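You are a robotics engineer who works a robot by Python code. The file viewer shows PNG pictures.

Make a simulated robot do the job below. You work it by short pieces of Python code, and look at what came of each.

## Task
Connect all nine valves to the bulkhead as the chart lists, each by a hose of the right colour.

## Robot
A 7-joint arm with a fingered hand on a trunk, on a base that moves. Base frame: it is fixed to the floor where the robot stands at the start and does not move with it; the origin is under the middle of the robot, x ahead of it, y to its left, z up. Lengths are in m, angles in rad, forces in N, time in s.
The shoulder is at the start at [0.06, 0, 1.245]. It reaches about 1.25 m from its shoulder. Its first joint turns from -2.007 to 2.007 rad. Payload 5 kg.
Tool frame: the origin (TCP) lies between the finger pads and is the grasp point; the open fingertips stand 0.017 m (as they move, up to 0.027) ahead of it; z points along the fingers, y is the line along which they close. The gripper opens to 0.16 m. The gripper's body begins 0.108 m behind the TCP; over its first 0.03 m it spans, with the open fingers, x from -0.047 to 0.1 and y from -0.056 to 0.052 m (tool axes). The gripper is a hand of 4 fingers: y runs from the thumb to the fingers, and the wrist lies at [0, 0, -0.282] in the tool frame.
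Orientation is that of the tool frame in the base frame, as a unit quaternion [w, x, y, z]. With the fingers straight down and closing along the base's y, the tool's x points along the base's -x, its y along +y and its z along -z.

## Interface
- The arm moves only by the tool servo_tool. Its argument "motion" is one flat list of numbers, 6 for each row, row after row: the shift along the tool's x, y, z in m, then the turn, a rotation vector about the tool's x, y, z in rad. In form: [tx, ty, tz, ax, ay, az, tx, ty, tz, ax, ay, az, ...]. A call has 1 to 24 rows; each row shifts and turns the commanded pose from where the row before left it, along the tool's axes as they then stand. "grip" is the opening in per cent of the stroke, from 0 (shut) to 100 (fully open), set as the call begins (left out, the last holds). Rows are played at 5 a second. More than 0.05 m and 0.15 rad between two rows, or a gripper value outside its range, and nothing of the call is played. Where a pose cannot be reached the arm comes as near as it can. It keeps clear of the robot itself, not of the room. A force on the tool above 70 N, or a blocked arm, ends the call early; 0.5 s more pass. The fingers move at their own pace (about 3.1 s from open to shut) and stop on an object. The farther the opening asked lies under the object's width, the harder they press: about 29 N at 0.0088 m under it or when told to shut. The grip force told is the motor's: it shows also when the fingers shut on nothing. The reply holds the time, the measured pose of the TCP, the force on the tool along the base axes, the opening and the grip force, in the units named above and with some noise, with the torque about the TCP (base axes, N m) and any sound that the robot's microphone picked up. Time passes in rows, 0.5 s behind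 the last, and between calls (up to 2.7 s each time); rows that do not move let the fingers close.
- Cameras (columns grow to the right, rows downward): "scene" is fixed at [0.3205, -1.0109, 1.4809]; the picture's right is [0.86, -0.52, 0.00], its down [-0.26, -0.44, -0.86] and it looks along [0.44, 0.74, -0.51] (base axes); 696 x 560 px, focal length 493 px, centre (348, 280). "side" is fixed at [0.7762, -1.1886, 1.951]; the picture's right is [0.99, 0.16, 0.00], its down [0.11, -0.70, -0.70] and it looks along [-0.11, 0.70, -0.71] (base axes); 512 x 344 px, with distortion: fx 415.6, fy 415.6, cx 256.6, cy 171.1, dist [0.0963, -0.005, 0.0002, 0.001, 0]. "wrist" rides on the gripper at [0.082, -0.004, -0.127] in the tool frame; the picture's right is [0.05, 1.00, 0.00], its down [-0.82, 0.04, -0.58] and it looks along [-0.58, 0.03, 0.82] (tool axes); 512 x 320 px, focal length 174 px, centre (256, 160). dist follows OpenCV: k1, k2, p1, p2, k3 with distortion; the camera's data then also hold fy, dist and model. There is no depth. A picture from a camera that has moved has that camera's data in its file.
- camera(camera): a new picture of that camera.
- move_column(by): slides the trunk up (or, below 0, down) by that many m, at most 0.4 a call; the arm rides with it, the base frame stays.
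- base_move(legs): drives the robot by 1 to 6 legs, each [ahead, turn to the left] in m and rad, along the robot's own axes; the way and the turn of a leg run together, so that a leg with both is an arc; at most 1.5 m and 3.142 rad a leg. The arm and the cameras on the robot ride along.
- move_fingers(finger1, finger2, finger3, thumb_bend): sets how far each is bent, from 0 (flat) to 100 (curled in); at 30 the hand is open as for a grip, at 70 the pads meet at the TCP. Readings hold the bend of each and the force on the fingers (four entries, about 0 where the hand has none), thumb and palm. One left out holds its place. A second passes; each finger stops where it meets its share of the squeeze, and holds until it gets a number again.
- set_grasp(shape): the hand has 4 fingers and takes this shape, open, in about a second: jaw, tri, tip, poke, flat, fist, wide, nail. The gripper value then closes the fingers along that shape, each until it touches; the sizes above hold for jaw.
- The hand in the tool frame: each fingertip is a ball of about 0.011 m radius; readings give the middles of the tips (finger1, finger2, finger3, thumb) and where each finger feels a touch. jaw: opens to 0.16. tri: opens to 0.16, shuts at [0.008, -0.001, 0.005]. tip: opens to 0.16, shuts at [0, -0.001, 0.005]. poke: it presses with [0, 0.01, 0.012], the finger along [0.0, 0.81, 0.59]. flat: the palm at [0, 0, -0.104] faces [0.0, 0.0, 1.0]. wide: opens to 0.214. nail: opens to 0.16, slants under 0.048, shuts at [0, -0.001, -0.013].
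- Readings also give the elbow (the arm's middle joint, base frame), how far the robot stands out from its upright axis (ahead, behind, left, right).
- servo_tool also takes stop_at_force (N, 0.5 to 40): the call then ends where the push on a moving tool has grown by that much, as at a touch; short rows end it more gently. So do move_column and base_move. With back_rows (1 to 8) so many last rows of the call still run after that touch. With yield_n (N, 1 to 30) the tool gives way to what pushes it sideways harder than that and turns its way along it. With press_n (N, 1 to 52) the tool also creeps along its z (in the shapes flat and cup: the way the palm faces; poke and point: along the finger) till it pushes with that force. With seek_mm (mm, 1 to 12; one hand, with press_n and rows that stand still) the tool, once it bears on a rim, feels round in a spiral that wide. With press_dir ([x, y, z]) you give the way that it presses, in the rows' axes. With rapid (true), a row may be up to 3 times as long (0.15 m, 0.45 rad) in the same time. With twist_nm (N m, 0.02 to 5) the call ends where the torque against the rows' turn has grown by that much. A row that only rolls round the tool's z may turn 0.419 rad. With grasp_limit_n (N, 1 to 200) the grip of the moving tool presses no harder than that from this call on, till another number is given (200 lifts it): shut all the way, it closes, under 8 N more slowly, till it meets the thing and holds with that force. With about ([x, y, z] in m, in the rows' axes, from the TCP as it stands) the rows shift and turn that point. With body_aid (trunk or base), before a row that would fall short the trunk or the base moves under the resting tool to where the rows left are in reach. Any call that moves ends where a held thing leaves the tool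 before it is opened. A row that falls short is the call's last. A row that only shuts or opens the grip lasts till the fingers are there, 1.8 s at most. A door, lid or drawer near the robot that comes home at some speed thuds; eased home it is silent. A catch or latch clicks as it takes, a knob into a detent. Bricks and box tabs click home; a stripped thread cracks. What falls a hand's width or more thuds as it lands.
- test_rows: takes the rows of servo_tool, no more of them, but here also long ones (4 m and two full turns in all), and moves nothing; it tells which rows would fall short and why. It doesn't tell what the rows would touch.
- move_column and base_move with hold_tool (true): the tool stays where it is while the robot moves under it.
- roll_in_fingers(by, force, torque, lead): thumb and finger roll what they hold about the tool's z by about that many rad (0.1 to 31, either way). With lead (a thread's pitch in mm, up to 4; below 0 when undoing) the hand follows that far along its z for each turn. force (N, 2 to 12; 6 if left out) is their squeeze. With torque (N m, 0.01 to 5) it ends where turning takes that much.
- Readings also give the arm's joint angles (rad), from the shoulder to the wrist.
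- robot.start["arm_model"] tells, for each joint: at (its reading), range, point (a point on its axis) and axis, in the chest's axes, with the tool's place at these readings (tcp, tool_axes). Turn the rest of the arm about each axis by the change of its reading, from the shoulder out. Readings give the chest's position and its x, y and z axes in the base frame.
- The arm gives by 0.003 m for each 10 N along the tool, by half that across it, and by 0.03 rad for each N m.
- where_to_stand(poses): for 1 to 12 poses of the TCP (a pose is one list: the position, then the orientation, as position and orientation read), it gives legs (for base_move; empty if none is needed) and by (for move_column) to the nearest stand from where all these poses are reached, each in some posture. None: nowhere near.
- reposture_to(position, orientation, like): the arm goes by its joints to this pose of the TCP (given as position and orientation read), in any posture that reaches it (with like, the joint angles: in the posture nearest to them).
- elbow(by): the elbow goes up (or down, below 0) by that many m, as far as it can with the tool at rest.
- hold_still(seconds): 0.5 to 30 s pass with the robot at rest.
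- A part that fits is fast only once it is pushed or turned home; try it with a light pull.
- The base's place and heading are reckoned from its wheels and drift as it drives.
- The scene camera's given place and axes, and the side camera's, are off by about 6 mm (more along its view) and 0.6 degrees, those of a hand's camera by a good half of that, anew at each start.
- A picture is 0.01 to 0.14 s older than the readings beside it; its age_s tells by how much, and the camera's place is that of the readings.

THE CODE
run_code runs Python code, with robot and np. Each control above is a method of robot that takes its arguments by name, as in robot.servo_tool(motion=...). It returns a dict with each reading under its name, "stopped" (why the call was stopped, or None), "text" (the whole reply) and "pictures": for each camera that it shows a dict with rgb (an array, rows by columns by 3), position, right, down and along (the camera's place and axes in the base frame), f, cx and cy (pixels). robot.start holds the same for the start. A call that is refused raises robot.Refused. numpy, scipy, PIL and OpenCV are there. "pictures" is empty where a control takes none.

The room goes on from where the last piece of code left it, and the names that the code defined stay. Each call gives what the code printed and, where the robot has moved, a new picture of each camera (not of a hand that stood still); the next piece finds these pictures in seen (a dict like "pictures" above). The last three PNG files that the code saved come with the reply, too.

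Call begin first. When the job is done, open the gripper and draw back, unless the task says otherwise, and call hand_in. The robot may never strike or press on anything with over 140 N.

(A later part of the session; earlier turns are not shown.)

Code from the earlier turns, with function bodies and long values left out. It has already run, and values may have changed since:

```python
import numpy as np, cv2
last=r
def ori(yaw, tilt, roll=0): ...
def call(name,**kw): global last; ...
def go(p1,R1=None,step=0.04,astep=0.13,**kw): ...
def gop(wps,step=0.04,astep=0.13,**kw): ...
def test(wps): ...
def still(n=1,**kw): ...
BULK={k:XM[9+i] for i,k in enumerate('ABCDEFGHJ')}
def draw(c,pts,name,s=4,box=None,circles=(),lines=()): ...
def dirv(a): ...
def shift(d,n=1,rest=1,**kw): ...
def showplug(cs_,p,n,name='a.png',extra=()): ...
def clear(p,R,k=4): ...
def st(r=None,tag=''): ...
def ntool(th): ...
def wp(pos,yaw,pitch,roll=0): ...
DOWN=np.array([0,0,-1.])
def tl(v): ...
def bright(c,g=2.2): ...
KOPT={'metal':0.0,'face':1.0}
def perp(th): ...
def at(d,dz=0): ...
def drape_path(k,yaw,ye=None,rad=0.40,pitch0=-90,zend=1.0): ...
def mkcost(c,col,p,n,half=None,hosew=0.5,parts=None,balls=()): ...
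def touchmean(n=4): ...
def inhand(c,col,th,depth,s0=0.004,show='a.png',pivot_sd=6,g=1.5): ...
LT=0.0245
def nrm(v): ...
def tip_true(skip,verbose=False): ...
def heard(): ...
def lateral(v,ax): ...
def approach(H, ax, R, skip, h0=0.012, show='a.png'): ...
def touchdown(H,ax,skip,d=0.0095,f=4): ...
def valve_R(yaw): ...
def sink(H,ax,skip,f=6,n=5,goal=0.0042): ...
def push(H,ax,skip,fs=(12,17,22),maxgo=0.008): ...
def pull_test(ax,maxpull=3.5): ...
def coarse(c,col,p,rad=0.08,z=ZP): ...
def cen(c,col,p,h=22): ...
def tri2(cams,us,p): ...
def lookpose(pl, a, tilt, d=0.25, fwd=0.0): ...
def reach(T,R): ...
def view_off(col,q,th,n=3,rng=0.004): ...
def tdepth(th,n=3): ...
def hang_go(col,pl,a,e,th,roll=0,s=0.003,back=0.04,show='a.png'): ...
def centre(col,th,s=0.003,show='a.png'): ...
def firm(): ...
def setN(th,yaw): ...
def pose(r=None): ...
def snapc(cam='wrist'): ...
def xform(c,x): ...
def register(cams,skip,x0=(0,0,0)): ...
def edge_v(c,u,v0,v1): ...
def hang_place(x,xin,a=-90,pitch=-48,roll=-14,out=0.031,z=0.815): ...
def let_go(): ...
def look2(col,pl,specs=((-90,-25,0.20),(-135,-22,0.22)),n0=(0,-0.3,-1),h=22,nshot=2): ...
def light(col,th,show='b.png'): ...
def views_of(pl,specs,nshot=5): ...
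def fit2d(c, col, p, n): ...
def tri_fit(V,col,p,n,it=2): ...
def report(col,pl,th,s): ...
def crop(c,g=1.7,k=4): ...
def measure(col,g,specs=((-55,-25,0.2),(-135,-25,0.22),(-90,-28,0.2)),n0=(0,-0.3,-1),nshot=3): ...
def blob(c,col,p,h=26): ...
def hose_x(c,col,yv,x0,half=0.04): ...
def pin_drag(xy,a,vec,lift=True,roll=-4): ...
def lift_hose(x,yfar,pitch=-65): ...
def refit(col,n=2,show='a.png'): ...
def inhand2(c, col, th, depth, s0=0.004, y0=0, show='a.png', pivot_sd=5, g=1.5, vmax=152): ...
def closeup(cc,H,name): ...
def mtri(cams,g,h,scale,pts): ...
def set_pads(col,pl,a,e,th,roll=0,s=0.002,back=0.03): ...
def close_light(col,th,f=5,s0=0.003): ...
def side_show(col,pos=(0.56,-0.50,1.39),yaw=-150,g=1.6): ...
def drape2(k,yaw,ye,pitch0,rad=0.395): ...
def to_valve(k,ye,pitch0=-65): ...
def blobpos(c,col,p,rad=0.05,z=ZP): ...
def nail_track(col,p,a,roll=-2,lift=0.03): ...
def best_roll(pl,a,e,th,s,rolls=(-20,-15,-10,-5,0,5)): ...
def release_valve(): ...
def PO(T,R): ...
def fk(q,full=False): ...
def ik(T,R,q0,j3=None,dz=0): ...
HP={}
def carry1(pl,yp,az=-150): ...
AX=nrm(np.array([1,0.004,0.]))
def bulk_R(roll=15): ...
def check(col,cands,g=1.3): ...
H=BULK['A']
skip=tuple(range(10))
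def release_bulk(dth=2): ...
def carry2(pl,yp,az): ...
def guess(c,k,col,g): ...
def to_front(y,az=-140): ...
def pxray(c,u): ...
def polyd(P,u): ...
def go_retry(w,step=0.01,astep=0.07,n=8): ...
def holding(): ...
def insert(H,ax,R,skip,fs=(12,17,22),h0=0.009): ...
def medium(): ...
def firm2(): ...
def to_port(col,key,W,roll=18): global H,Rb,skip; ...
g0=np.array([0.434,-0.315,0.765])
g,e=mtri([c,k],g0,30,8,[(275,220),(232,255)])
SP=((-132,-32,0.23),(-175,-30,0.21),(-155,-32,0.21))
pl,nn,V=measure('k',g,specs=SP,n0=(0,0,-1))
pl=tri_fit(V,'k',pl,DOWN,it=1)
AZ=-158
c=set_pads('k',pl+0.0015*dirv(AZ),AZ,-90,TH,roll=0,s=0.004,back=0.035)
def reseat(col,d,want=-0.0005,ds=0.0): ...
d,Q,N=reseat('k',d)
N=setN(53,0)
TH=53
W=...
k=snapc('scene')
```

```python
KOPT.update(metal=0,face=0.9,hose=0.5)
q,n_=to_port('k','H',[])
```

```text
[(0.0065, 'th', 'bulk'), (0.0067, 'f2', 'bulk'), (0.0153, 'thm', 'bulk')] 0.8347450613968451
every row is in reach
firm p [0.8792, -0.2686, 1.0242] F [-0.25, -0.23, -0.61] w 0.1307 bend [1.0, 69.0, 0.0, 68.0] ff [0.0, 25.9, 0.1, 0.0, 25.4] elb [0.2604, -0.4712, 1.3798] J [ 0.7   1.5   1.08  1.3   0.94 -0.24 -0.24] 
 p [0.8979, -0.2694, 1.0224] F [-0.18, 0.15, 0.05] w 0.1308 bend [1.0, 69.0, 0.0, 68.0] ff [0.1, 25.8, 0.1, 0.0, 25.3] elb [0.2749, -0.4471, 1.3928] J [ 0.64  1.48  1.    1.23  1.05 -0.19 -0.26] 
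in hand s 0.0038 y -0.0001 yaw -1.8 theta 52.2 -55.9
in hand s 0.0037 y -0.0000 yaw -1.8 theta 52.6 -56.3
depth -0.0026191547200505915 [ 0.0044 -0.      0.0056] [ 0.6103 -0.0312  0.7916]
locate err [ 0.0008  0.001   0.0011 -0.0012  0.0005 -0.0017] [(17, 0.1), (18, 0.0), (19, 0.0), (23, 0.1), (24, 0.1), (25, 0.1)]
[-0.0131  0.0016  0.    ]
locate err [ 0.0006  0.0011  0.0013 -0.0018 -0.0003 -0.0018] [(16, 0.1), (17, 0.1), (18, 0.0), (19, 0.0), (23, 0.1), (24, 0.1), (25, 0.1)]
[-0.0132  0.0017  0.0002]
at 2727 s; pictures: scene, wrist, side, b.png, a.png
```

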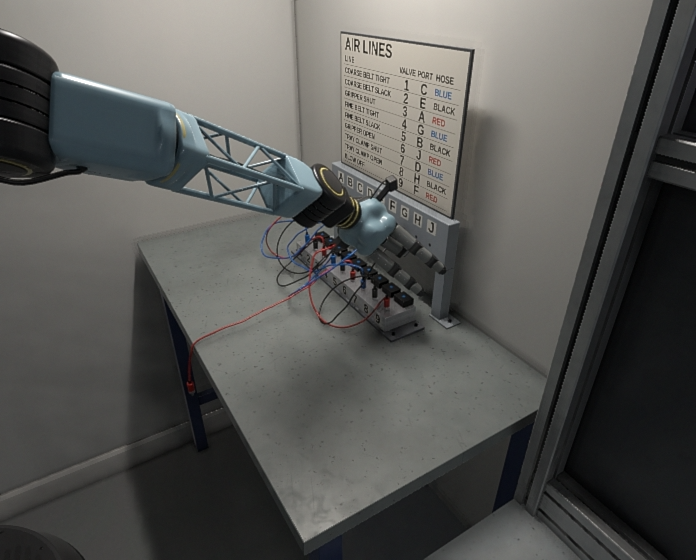

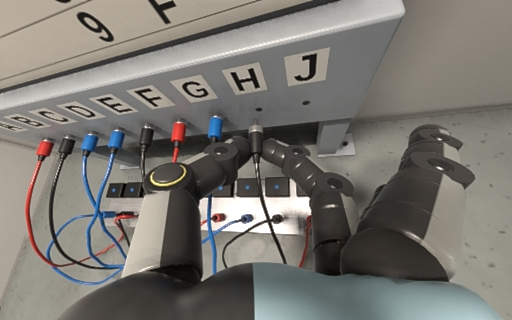

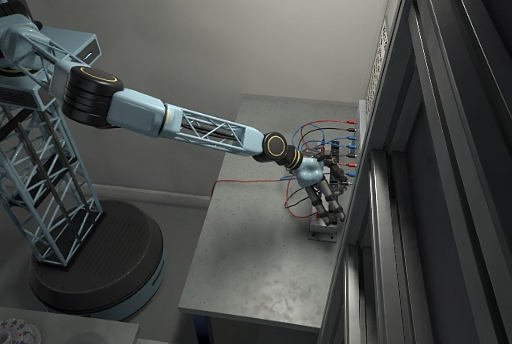

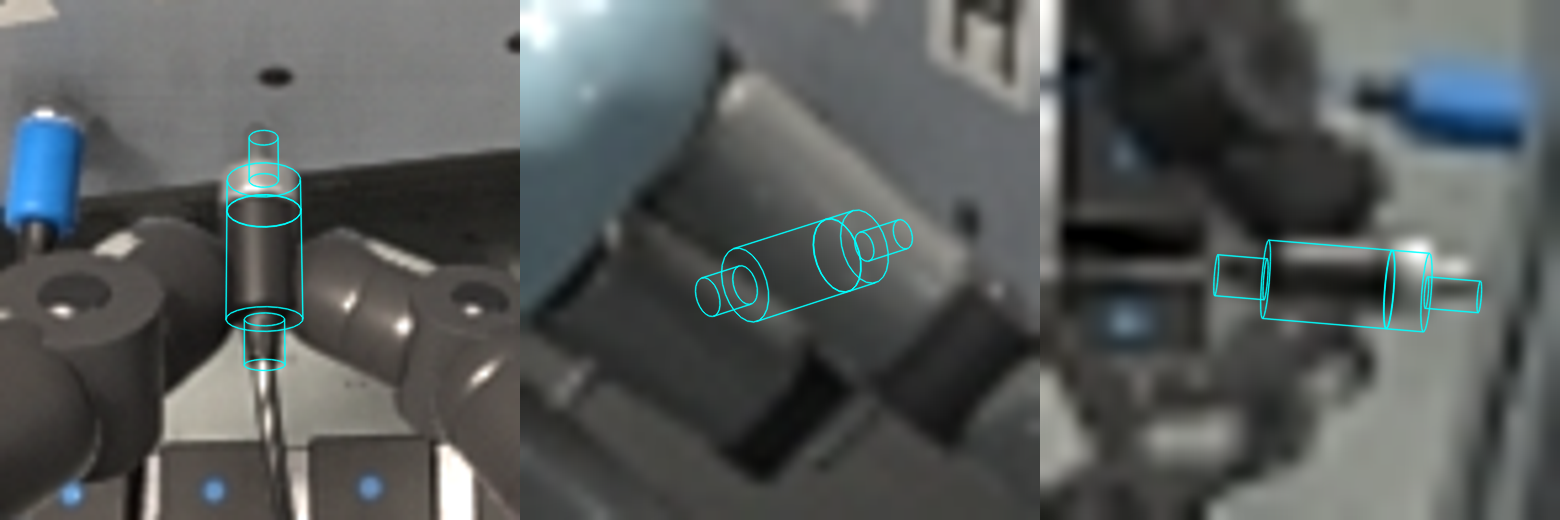

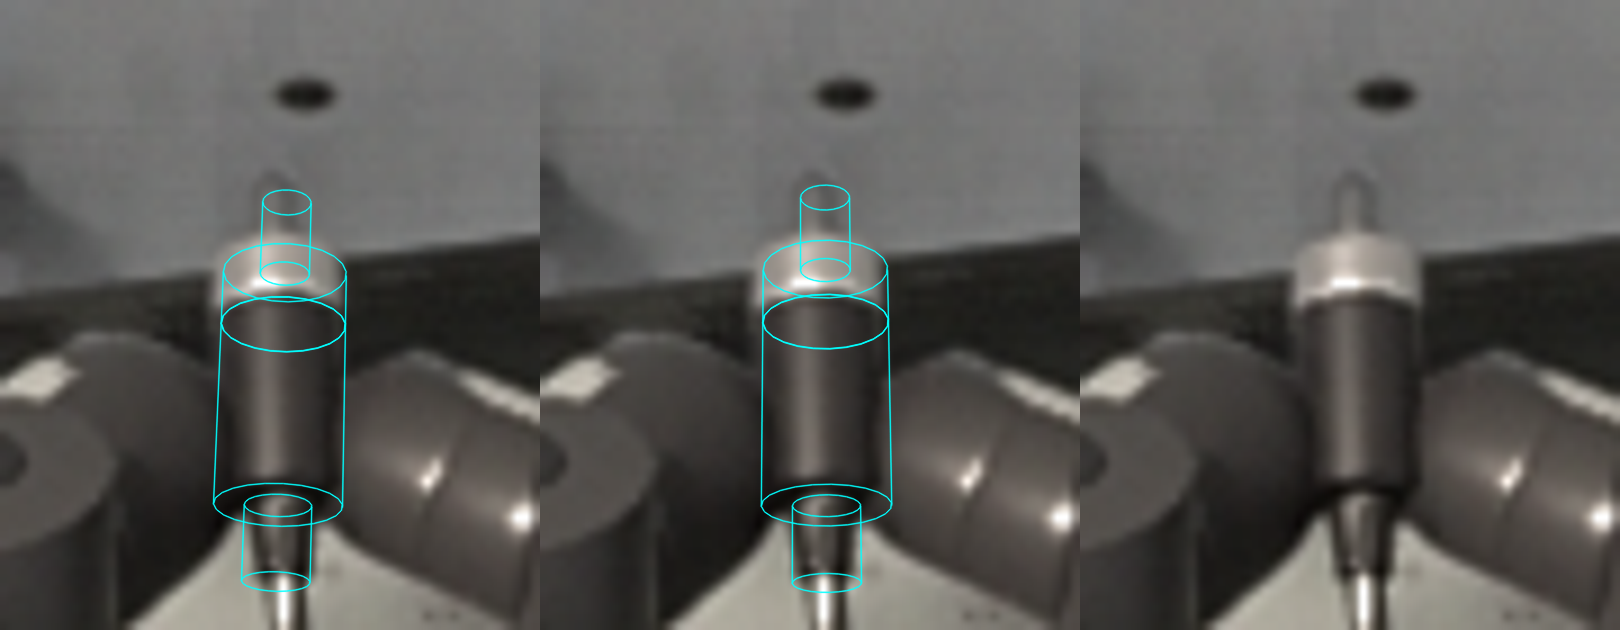

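```python
Q=q+[0.0004,-0.0005,0.0004]; N=setN(52,-3); Rb=bulk_R(18)
res=insert(H,AX,Rb,skip,fs=(12,17,22)); print(res)
if res: release_bulk(1)
```

```text
locate err [-0.0008  0.0013 -0.0006 -0.0011  0.0007 -0.0005] [(17, 0.0), (18, 0.0), (19, 0.0), (23, 0.0), (24, 0.0), (25, 0.1)]
  gap 0.0088 lateral [-0.      0.0008  0.0021]
  gap 0.0055 lateral [ 0.     -0.0001 -0.0005]
  gap 0.0032 lateral [ 0.     -0.0001 -0.0004]
STOPPED stopped in row 8: the force on the tool changed by as much as was asked; the commanded pose now lies on the row's line, as far along as the tool got
  depth 0.0021 lateral [ 0.     -0.0005 -0.0005] F [-0.55, 0.95, -0.87]
  depth 0.0030 lat [ 0.     -0.0004 -0.0008] F [-3.81  0.33 -1.01] ff 26.7 False
  push 12 gone 0.0022 [-9.9, -0.5, -1.7] ff 27.8 27.4  
  push 17 gone 0.0067 [-12.4, 1.6, -2.1] ff 28.4 28.4 SNAP 
True depth 0.009632557461336917 [ 0.     -0.0002 -0.0007] [None, [0.0011, 0.0063, 0.0038], None, [0.0019, -0.0062, 0.003]]
  pull (push N, back m): [(3.3, 0.0005), (-1.8, 0.0003), (-5.6, 0.0005)] HELD
True
  open [0.1, 0.0, 0.0, 0.0, 0.0, 0.0] [0.2, -0.4, -0.2] None False
 p [0.8007, -0.2914, 1.1299] F [0.3, 0.5, -0.3] w 0.1343 bend [1.0, 62.0, 0.0, 67.0] ff [0.1, 0.0, 0.1, 0.0, 0.0] elb [0.1932, -0.5185, 1.4792] J [ 0.86  1.31  1.14  1.61  0.97 -0.37 -0.13]
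at 2744 s; pictures: scene, wrist, side, a.png, b.png, c.png
```

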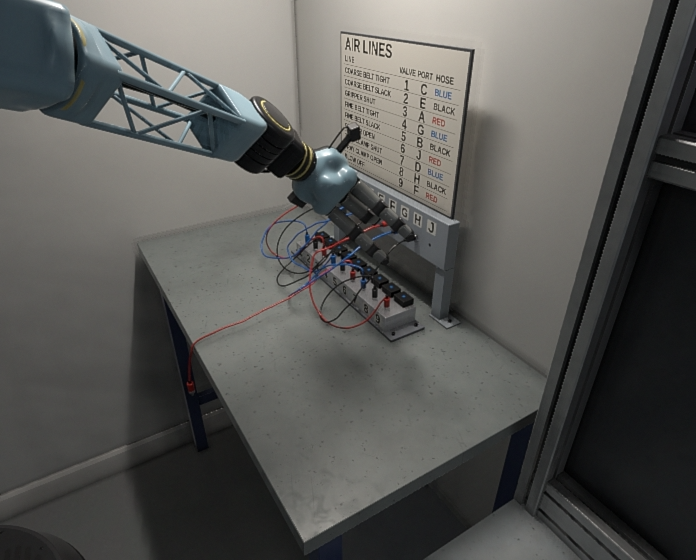

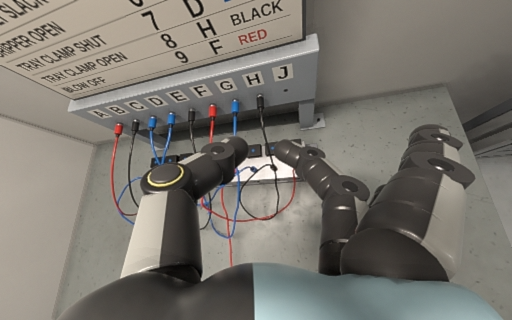

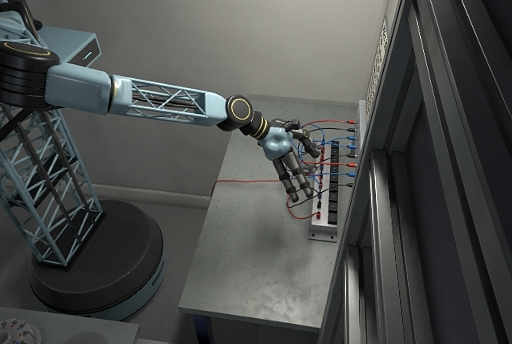

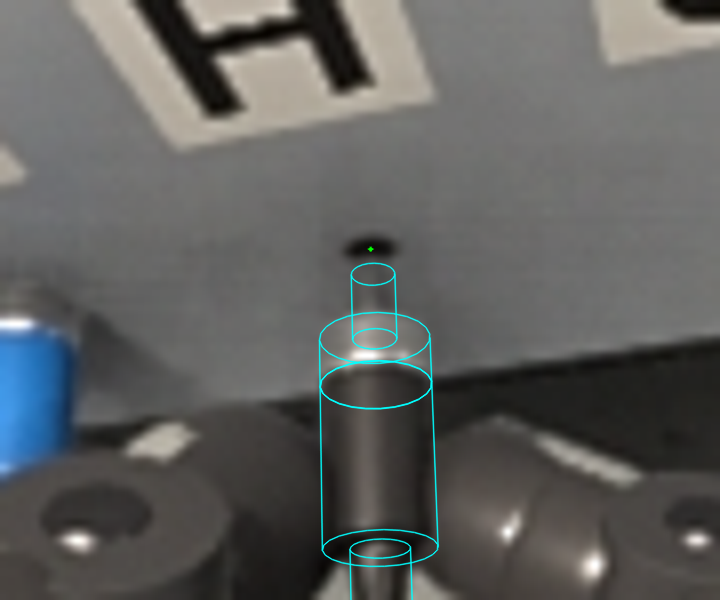

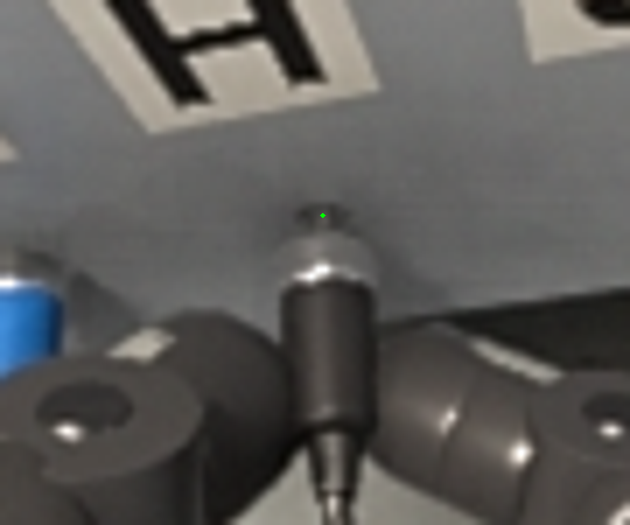

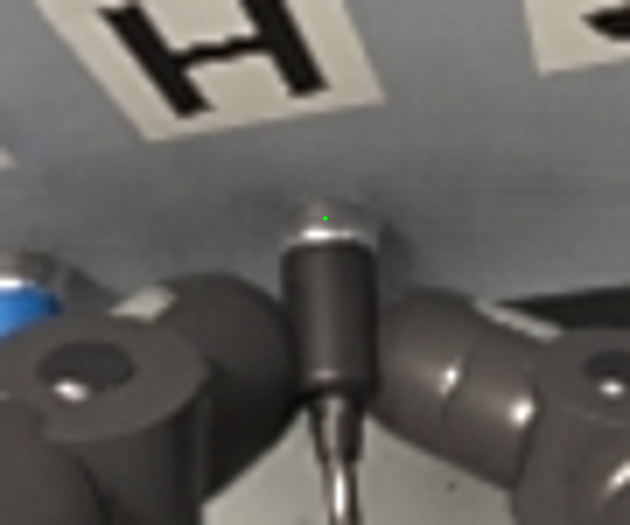

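```python
go(np.array([0.66,-0.24,1.17]),ori(0,25)); call('set_grasp',shape='tip'); still(3,grip=17)
to_front(-0.18,-145)
if last['joint angles'][1]<1.6: call('elbow',by=-0.08)
g0=HP['r6']; w=lookpose(g0,-150,-32,0.23); go(*w,step=0.025); still(3); c=snapc(); k=snapc('scene'); st()
g=tri2([c,k],[cen(c,'r',g0),cen(k,'r',g0,h=12)],g0); print(g)
SP=((-128,-32,0.23),(-170,-30,0.21),(-150,-32,0.21))
pl,nn,V=measure('r',g,specs=SP,n0=(0,0,-1)); st()
pl=tri_fit(V,'r',pl,DOWN,it=1); showplug([bright(v[0],1.8) for v in V],pl,DOWN,'c.png')
assert np.linalg.norm(pl-g)<0.008
TH=58; AZ=-157
c=set_pads('r',pl+0.001*dirv(AZ),AZ,-90,TH,roll=0,s=0.003,back=0.035); st()
d,Q,N=close_light('r',TH,5); print(d,Q,N,last['touch'])
```

```text
every row is in reach
 p [0.4415, -0.1754, 1.0482] F [-0.1, 0.1, 0.9] w 0.027 bend [2.0, 63.0, 1.0, 63.0] ff [0.1, 0.1, 0.0, 0.0, 0.1] elb [0.1583, -0.5077, 1.5635] J [ 0.91  1.12  1.16  2.1   1.85 -0.88  1.25] 
 p [0.3708, -0.1951, 0.8818] F [-0.4, -0.4, 0.1] w 0.027 bend [2.0, 63.0, 1.0, 63.0] ff [0.0, 0.1, 0.1, 0.0, 0.1] elb [0.0473, -0.6184, 1.3527] J [ 1.21  1.54  0.95  2.31  0.78 -0.7   2.3 ] 
 p [0.3935, -0.2036, 0.8424] F [0.03, 0.13, -0.12] w 0.027 bend [2.0, 63.0, 1.0, 63.0] ff [0.0, 0.0, 0.2, 0.1, 0.1] elb [-0.0266, -0.6124, 1.2144] J [ 1.36  1.83  1.02  2.24  0.72 -0.83  2.12] 
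[ 0.4389 -0.1781  0.7523]
view -128 -32 d 0.24 err [-0.0002 -0.0013 -0.0007]
view -170 -30 d 0.21 err [-0.0012 -0.0006 -0.0005]
view -150 -32 d 0.21 err [ 0.0016 -0.0006  0.0006]
   sd [0.     0.0001]
   sd [0. 0.]
   sd [0.     0.0002]
tri [ 0.4368 -0.1807  0.7552] res [0.0005 0.0011 0.0006]
   sd [0. 0.]
   sd [0. 0.]
   sd [0. 0.]
tri [ 0.4365 -0.1811  0.7555] res [0.0002 0.0008 0.0007]
[ 0.4365 -0.1811  0.7555] [-0.1271 -0.0649 -0.9898] az -152.9 el -81.8
 p [0.4145, -0.1898, 0.8145] F [0.5, -0.15, -0.07] w 0.027 bend [2.0, 63.0, 2.0, 63.0] ff [0.0, 0.0, 0.1, 0.0, 0.0] elb [0.053, -0.6023, 1.2633] J [ 1.19  1.72  0.91  2.17  0.59 -0.7   2.39] 
   sd [0. 0.]
   sd [0. 0.]
   sd [0.     0.0001]
tri [ 0.4368 -0.1807  0.7552] res [0.0005 0.001  0.0005]
clear [(0.0139, 'thp', 'table'), (0.0192, 'thd', 'table'), (0.0252, 'thm', 'table')] reach 0.562
  predicted axial -0.0007 lat -0.0016 depth 0.0010 | seen-minus-predicted axial 0.0011 lat 0.0011 yaw 1.5 w 0.027 [0.0, 0.0, 0.0, 0.0, 0.1, 0.0] None
 p [0.4323, -0.1766, 0.7626] F [-0.28, 0.08, -0.37] w 0.027 bend [2.0, 63.0, 2.0, 63.0] ff [0.0, 0.0, 0.0, 0.0, 0.1] elb [0.0528, -0.5819, 1.192] J [ 1.18  1.87  0.92  2.08  0.48 -0.79  2.47] 
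 p [0.4323, -0.1765, 0.7626] F [-0.26, -0.13, 0.26] w 0.1149 bend [15.0, 69.0, 15.0, 68.0] ff [0.0, 4.2, 0.0, 0.1, 4.2] elb [0.0557, -0.5834, 1.1918] J [ 1.18  1.87  0.92  2.08  0.48 -0.79  2.47] 
depth 0.00446287741703748
in hand s 0.0040 y -0.0024 yaw -3.5 theta 49.3 -170.5
0.00446287741703748 [-0.0008 -0.0024  0.0101] [ 0.6507 -0.0611  0.7569] [None, [-0.0029, 0.005, 0.0086], None, [-0.0028, -0.0066, 0.0066]]
at 2773 s; pictures: scene, wrist, side, c.png, a.png, b.png
```

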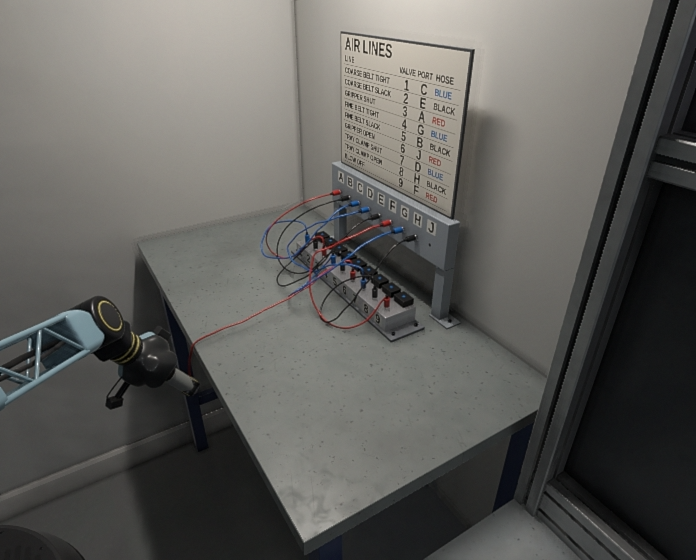

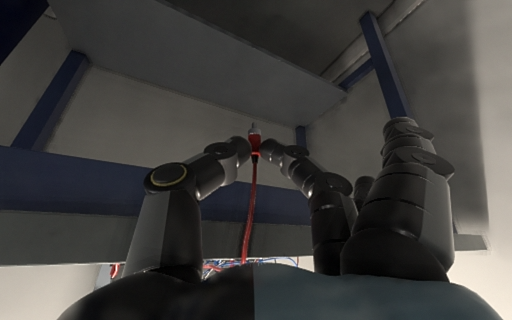

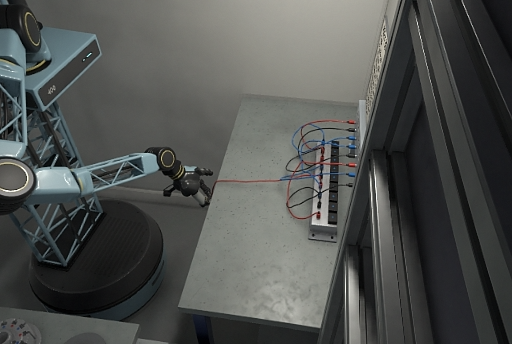

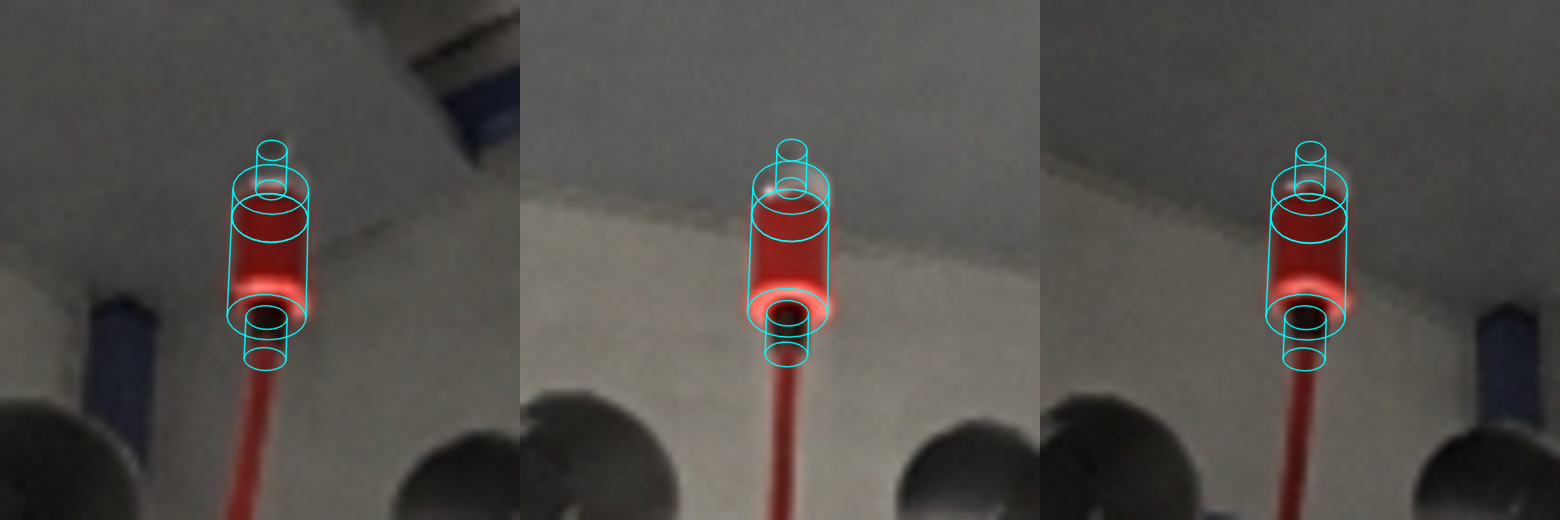

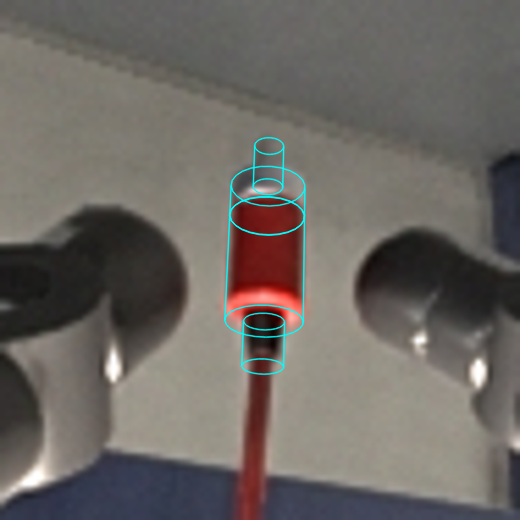

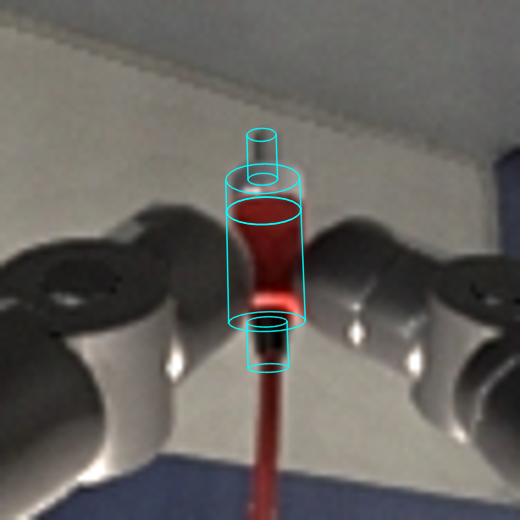

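```python
d,Q,N=reseat('r',d,want=0.0008); print(d,Q,N,last['touch'])
```

```text
p [0.4365, -0.1747, 0.7625] F [-0.02, 0.08, 0.01] w 0.125 bend [7.0, 69.0, 11.0, 67.0] ff [0.0, 4.2, 0.1, 0.0, 4.4] elb [0.0605, -0.5811, 1.1925] J [ 1.17  1.87  0.92  2.08  0.49 -0.79  2.47] 
depth 0.0009124558891171311
in hand s 0.0051 y -0.0020 yaw -0.7 theta 52.9 -208.4
0.0009124558891171311 [ 0.0023 -0.002   0.0088] [ 0.6028 -0.0119  0.7978] [None, [-0.0006, 0.0052, 0.0059], None, [0.0004, -0.0077, 0.0043]]
at 2780 s; pictures: scene, wrist, side, b.png
```

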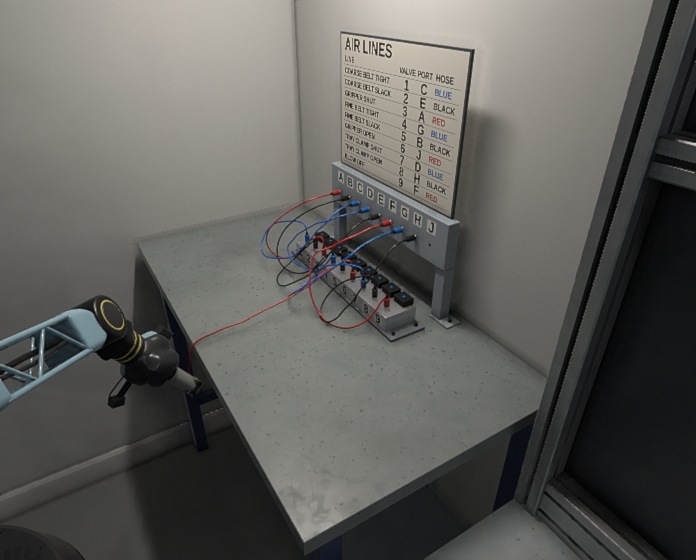

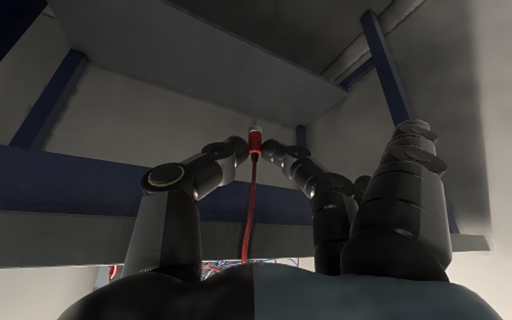

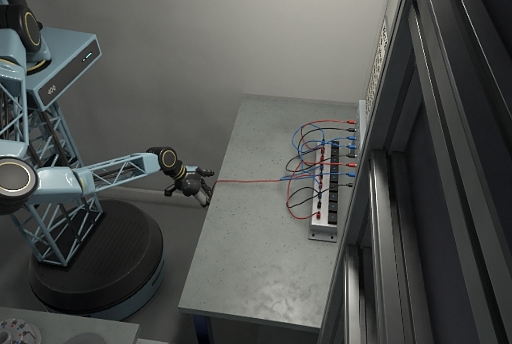

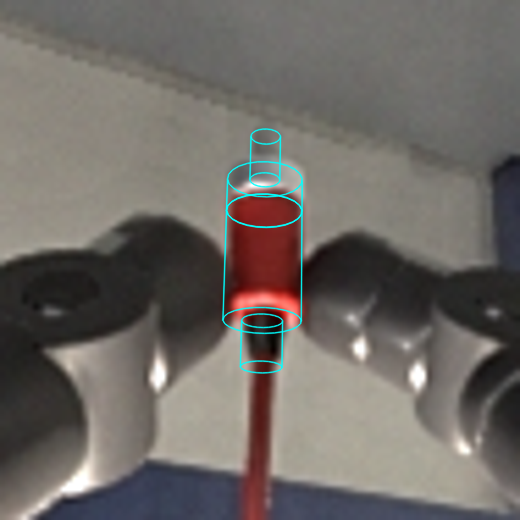

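```python
d,Q,N=reseat('r',d,want=-0.0005,ds=-0.0017); print(d,Q,N,last['touch'])
```

```text
p [0.4376, -0.1753, 0.7601] F [-0.01, 0.13, -0.2] w 0.1211 bend [9.0, 68.0, 5.0, 67.0] ff [0.0, 4.7, 0.1, 0.0, 4.9] elb [0.06, -0.5757, 1.1865] J [ 1.17  1.88  0.92  2.07  0.48 -0.79  2.47] 
depth -0.0014720213820391505
in hand s 0.0027 y -0.0021 yaw -2.4 theta 46.5 -211.7
-0.0014720213820391505 [ 0.0029 -0.0021  0.0051] [ 0.688  -0.0417  0.7245] [None, [0.0003, 0.0063, 0.0051], None, [0.0002, -0.0076, 0.0042]]
at 2785 s; pictures: scene, wrist, side, b.png
```

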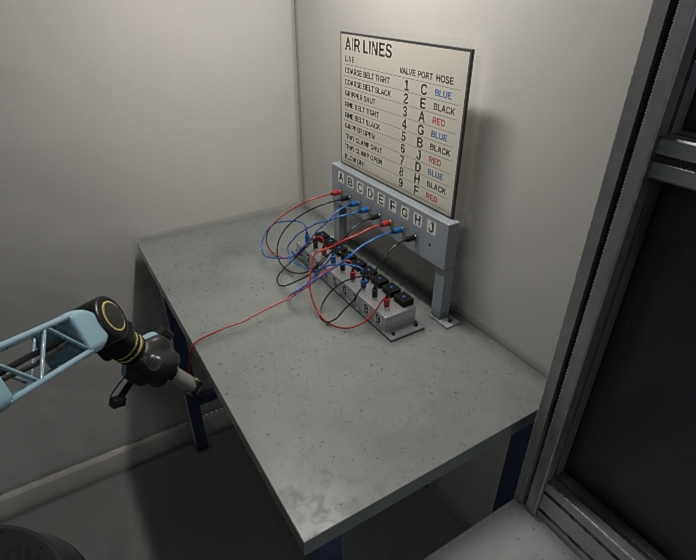

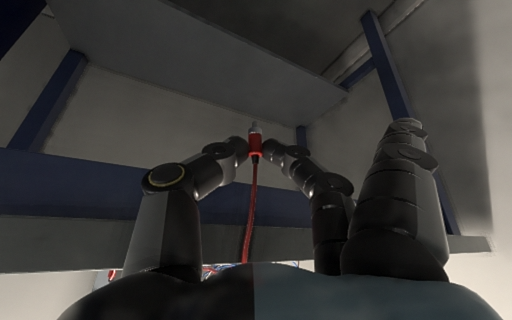

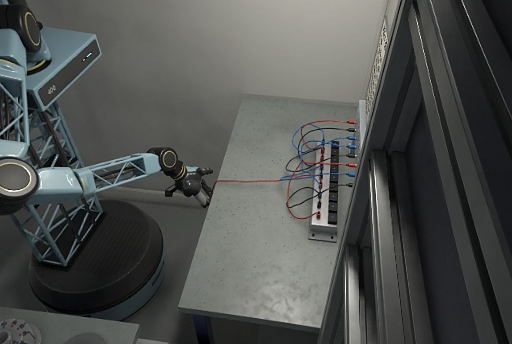

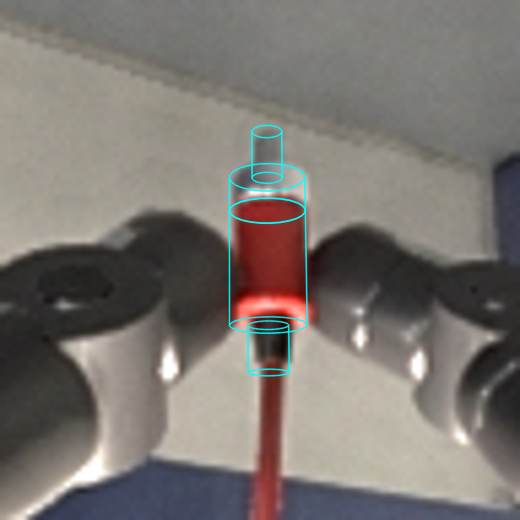

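```python
medium(); N=setN(56,0); TH=56
W=[wp((pl[0]-0.02,pl[1],pl[2]+0.015),AZ+3,-86),wp((0.405,pl[1],0.86),AZ+8,-73),wp((0.46,-0.20,0.96),-140,-55),wp((0.54,-0.26,1.03),-110,-40),wp((0.63,-0.32,1.075),-50,-25),wp((0.72,-0.335,1.085),0,-10)]
print(test(W).split('\n')[0],min(clear(*w,1) for w in W))
gop(W,step=0.016,astep=0.1); call('elbow',by=-0.12); st()
k=snapc('scene'); draw(bright(k,1.5),[],'a.png',4.5,(220,170,460,380))
```

```text
medium p [0.4376, -0.1753, 0.7601] F [-0.23, 0.12, 0.26] w 0.1236 bend [9.0, 69.0, 10.0, 67.0] ff [0.0, 10.4, 0.0, 0.0, 10.5] elb [0.06, -0.5757, 1.1865] J [ 1.17  1.88  0.92  2.07  0.48 -0.79  2.47] 
every row is in reach [(0.0262, 'thp', 'table')]
 p [0.7146, -0.3302, 1.0859] F [-0.7, -0.4, 0.2] w 0.1236 bend [9.0, 69.0, 10.0, 67.0] ff [0.0, 10.3, 0.1, 0.0, 10.6] elb [0.1361, -0.5725, 1.4085] J [ 1.02  1.45  1.31  1.8   0.92 -0.74 -0.5 ]
at 2800 s; pictures: scene, wrist, side, a.png
```

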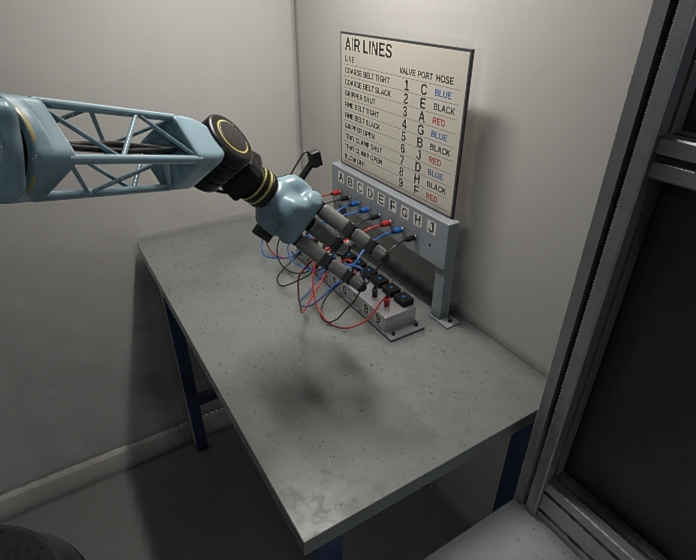

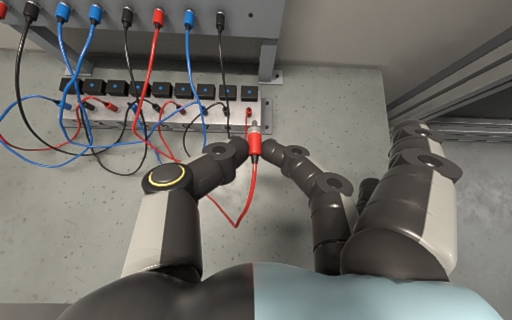

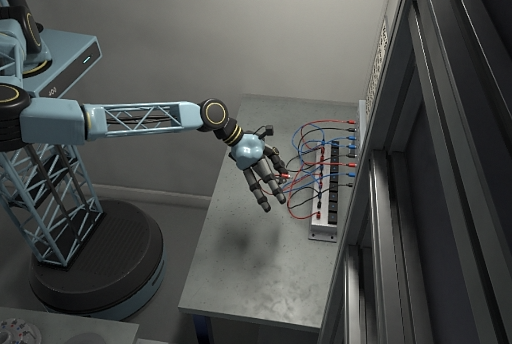

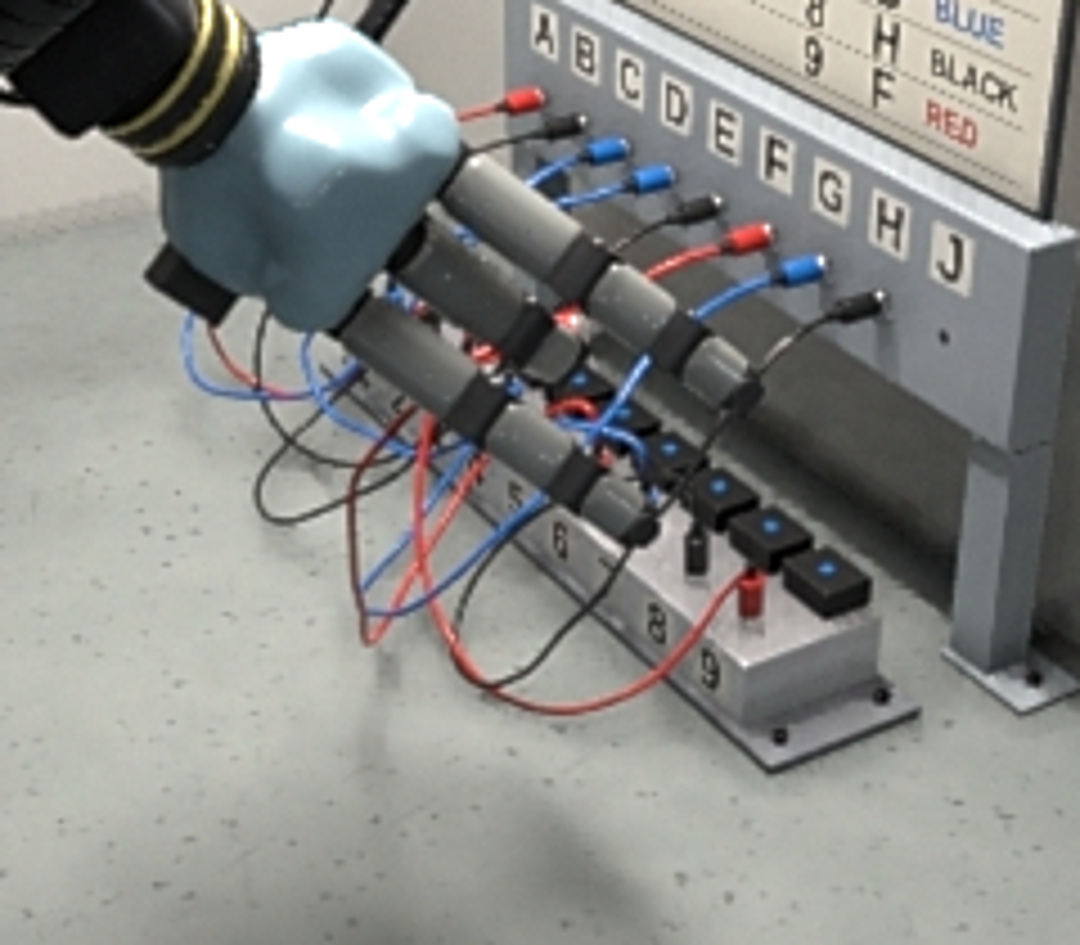

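```python
H=BULK['J']; Rb=bulk_R(15); skip=tuple(range(18))
T=H-AX*0.013-Rb@(Q+LT*N); print(clear(T+AX*0.022,Rb,3),reach(T,Rb))
W2=[(T-AX*0.06+[0,0,0.03],Rb),(T-AX*0.02,Rb)]; print(test(W2+[(T+AX*0.025,Rb)]).split('\n')[0])
gop(W2,step=0.016,astep=0.1,stop_at_force=3.5); stp=last['stopped']; still(2); st()
if not stp:
    firm2(); go(T,Rb,step=0.01,stop_at_force=3); still(1); st()
    q,n_=refit('r',show='b.png'); check('r',[(Q,N),(q,n_)])
    tp,cc=tip_true(skip,verbose=True); print(tp-H); tp,cc=tip_true(skip[:-1],verbose=True); print(tp-H)
```

```text
[(0.0045, 'th', 'bulk'), (0.0046, 'f2', 'bulk'), (0.0136, 'thm', 'bulk')] 0.8383520504034048
every row is in reach
 p [0.8808, -0.3167, 1.0217] F [-0.29, -0.02, -0.16] w 0.1236 bend [9.0, 69.0, 10.0, 67.0] ff [0.0, 10.3, 0.0, 0.0, 10.4] elb [0.2259, -0.4989, 1.3007] J [ 0.8   1.67  1.31  1.28  0.96 -0.37 -0.57] 
firm p [0.8808, -0.3168, 1.0217] F [0.2, -0.64, -0.66] w 0.1324 bend [0.0, 70.0, 19.0, 67.0] ff [0.0, 25.6, 0.0, 0.0, 26.0] elb [0.2259, -0.4989, 1.3007] J [ 0.8   1.67  1.31  1.28  0.96 -0.37 -0.57] 
 p [0.9005, -0.3153, 1.0223] F [-0.31, 0.01, -0.87] w 0.1324 bend [0.0, 70.0, 19.0, 67.0] ff [0.1, 25.8, 0.0, 0.0, 25.9] elb [0.2437, -0.4852, 1.3081] J [ 0.75  1.65  1.28  1.21  1.04 -0.33 -0.61] 
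in hand s 0.0039 y -0.0017 yaw -3.4 theta 49.6 -182.6
in hand s 0.0039 y -0.0017 yaw -3.4 theta 49.6 -181.5
depth -0.00023540606085245533 [ 0.0027 -0.0017  0.007 ] [ 0.6472 -0.0597  0.76  ]
locate err [-0.      0.     -0.0002 -0.0012 -0.     -0.002 ] [(18, 0.0), (19, 0.1), (20, 0.0), (21, 0.1), (24, 0.1), (25, 0.0), (26, 0.0)]
[-0.0119  0.0018  0.0006]
locate err [ 0.      0.0001  0.0002 -0.0024  0.0007 -0.0021] [(17, 0.0), (18, 0.0), (19, 0.1), (20, 0.0), (21, 0.1), (24, 0.0), (25, 0.1), (26, 0.0)]
[-0.0119  0.0018  0.001 ]
at 2813 s; pictures: scene, wrist, side, b.png, a.png
```

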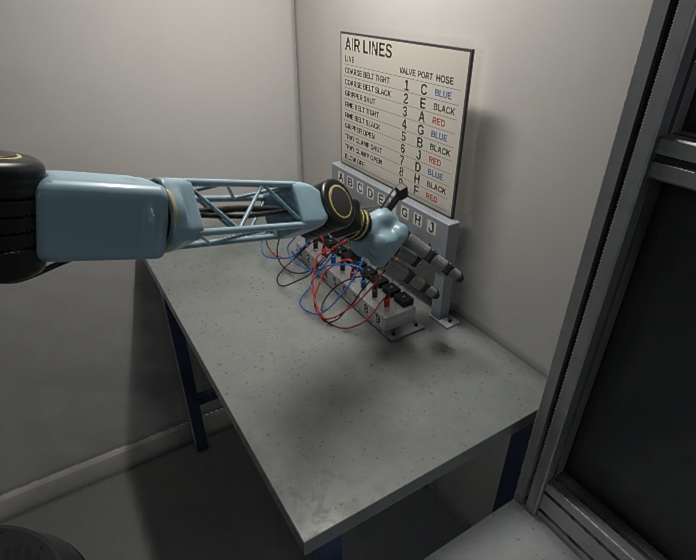

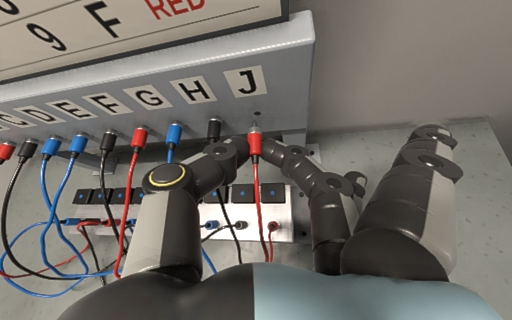

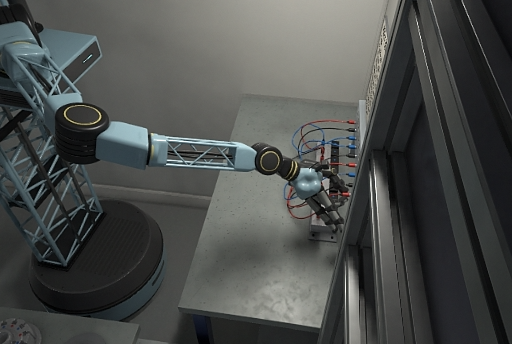

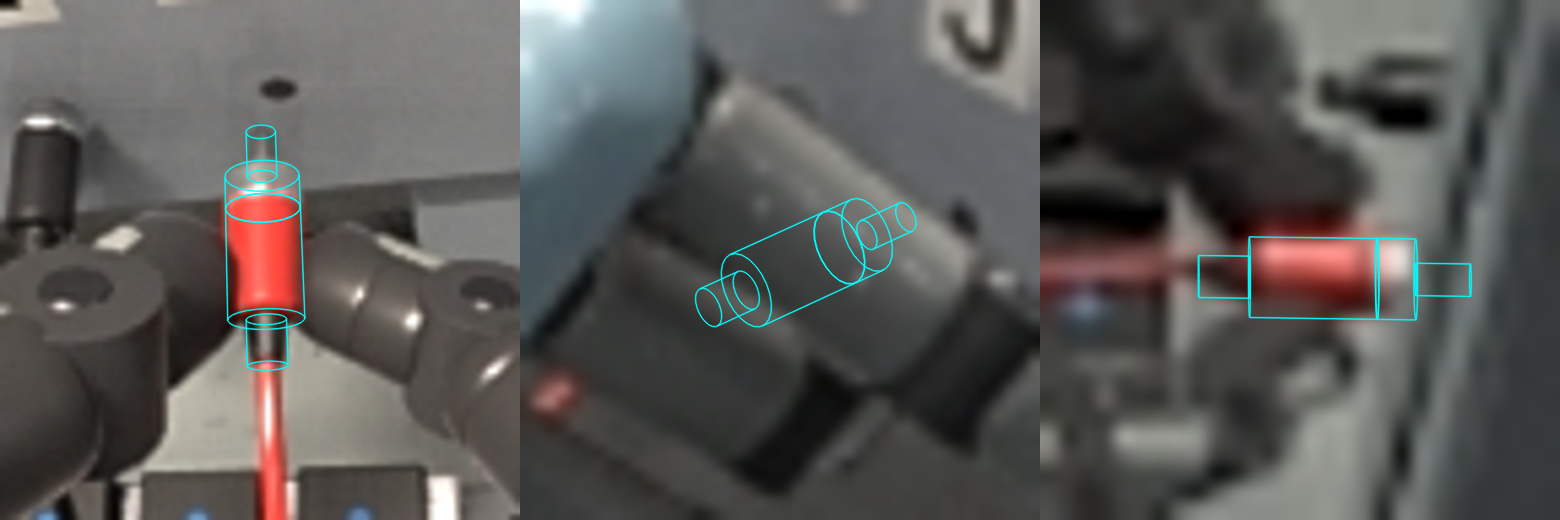

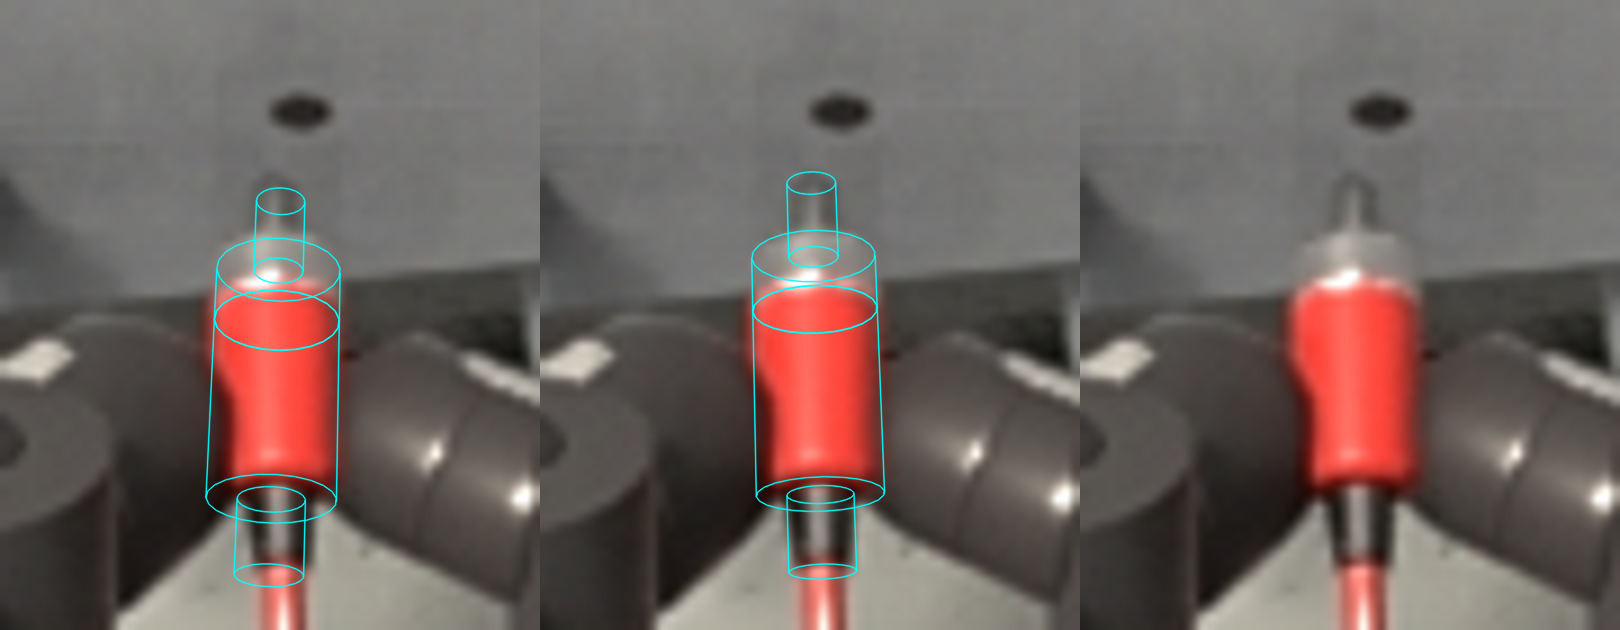

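```python
call('move_fingers',finger1=0,finger3=0)
Q=q; N=setN(52.5,-3.1); Rb=bulk_R(15)
res=insert(H,AX,Rb,skip,fs=(12,17,22)); print(res)
if res: release_bulk(1)
```

```text
locate err [-0.0003  0.0005 -0.0003 -0.0007  0.0002 -0.0011] [(18, 0.1), (19, 0.0), (20, 0.1), (21, 0.6), (24, 0.2), (25, 0.0), (26, 0.1)]
  gap 0.0075 lateral [-0.      0.0007 -0.0003]
  gap 0.0066 lateral [-0.      0.0002 -0.0005]
  gap 0.0028 lateral [ 0.     -0.0003  0.0001]
STOPPED stopped in row 7: the force on the tool changed by as much as was asked; the commanded pose now lies on the row's line, as far along as the tool got
  depth 0.0027 lateral [ 0.     -0.0005 -0.0013] F [-1.01, 0.21, -2.2]
  depth 0.0031 lat [ 0.     -0.0005 -0.0014] F [-4.73  0.07 -1.24] ff 27.2 False
  push 12 gone 0.0020 [-11.1, -1.1, -2.0] ff 29.1 28.3  
  push 17 gone 0.0045 [-11.9, -0.1, -3.4] ff 29.6 29.3  
  push 22 gone 0.0076 [-20.1, 0.8, -3.7] ff 31.0 31.7 SNAP 
True depth 0.010381648457046791 [ 0.     -0.     -0.0021] [None, [0.0008, 0.0066, 0.0046], None, [0.0001, -0.0072, 0.0023]]
  pull (push N, back m): [(10.6, 0.0005), (0.7, 0.0025), (-4.5, 0.0028)] HELD
True
  open [0.0, 0.0, 0.0, 0.1, 0.0, 0.0] [-0.6, 0.4, 0.3] None False
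 p [0.8038, -0.3351, 1.1356] F [-1.0, 0.4, 0.0] w 0.1359 bend [0.0, 62.0, 19.0, 66.0] ff [0.1, 0.0, 0.1, 0.0, 0.1] elb [0.1699, -0.5492, 1.4098] J [ 0.95  1.45  1.33  1.57  1.09 -0.51 -0.48]
at 2833 s; pictures: scene, wrist, side, a.png, b.png, c.png
```

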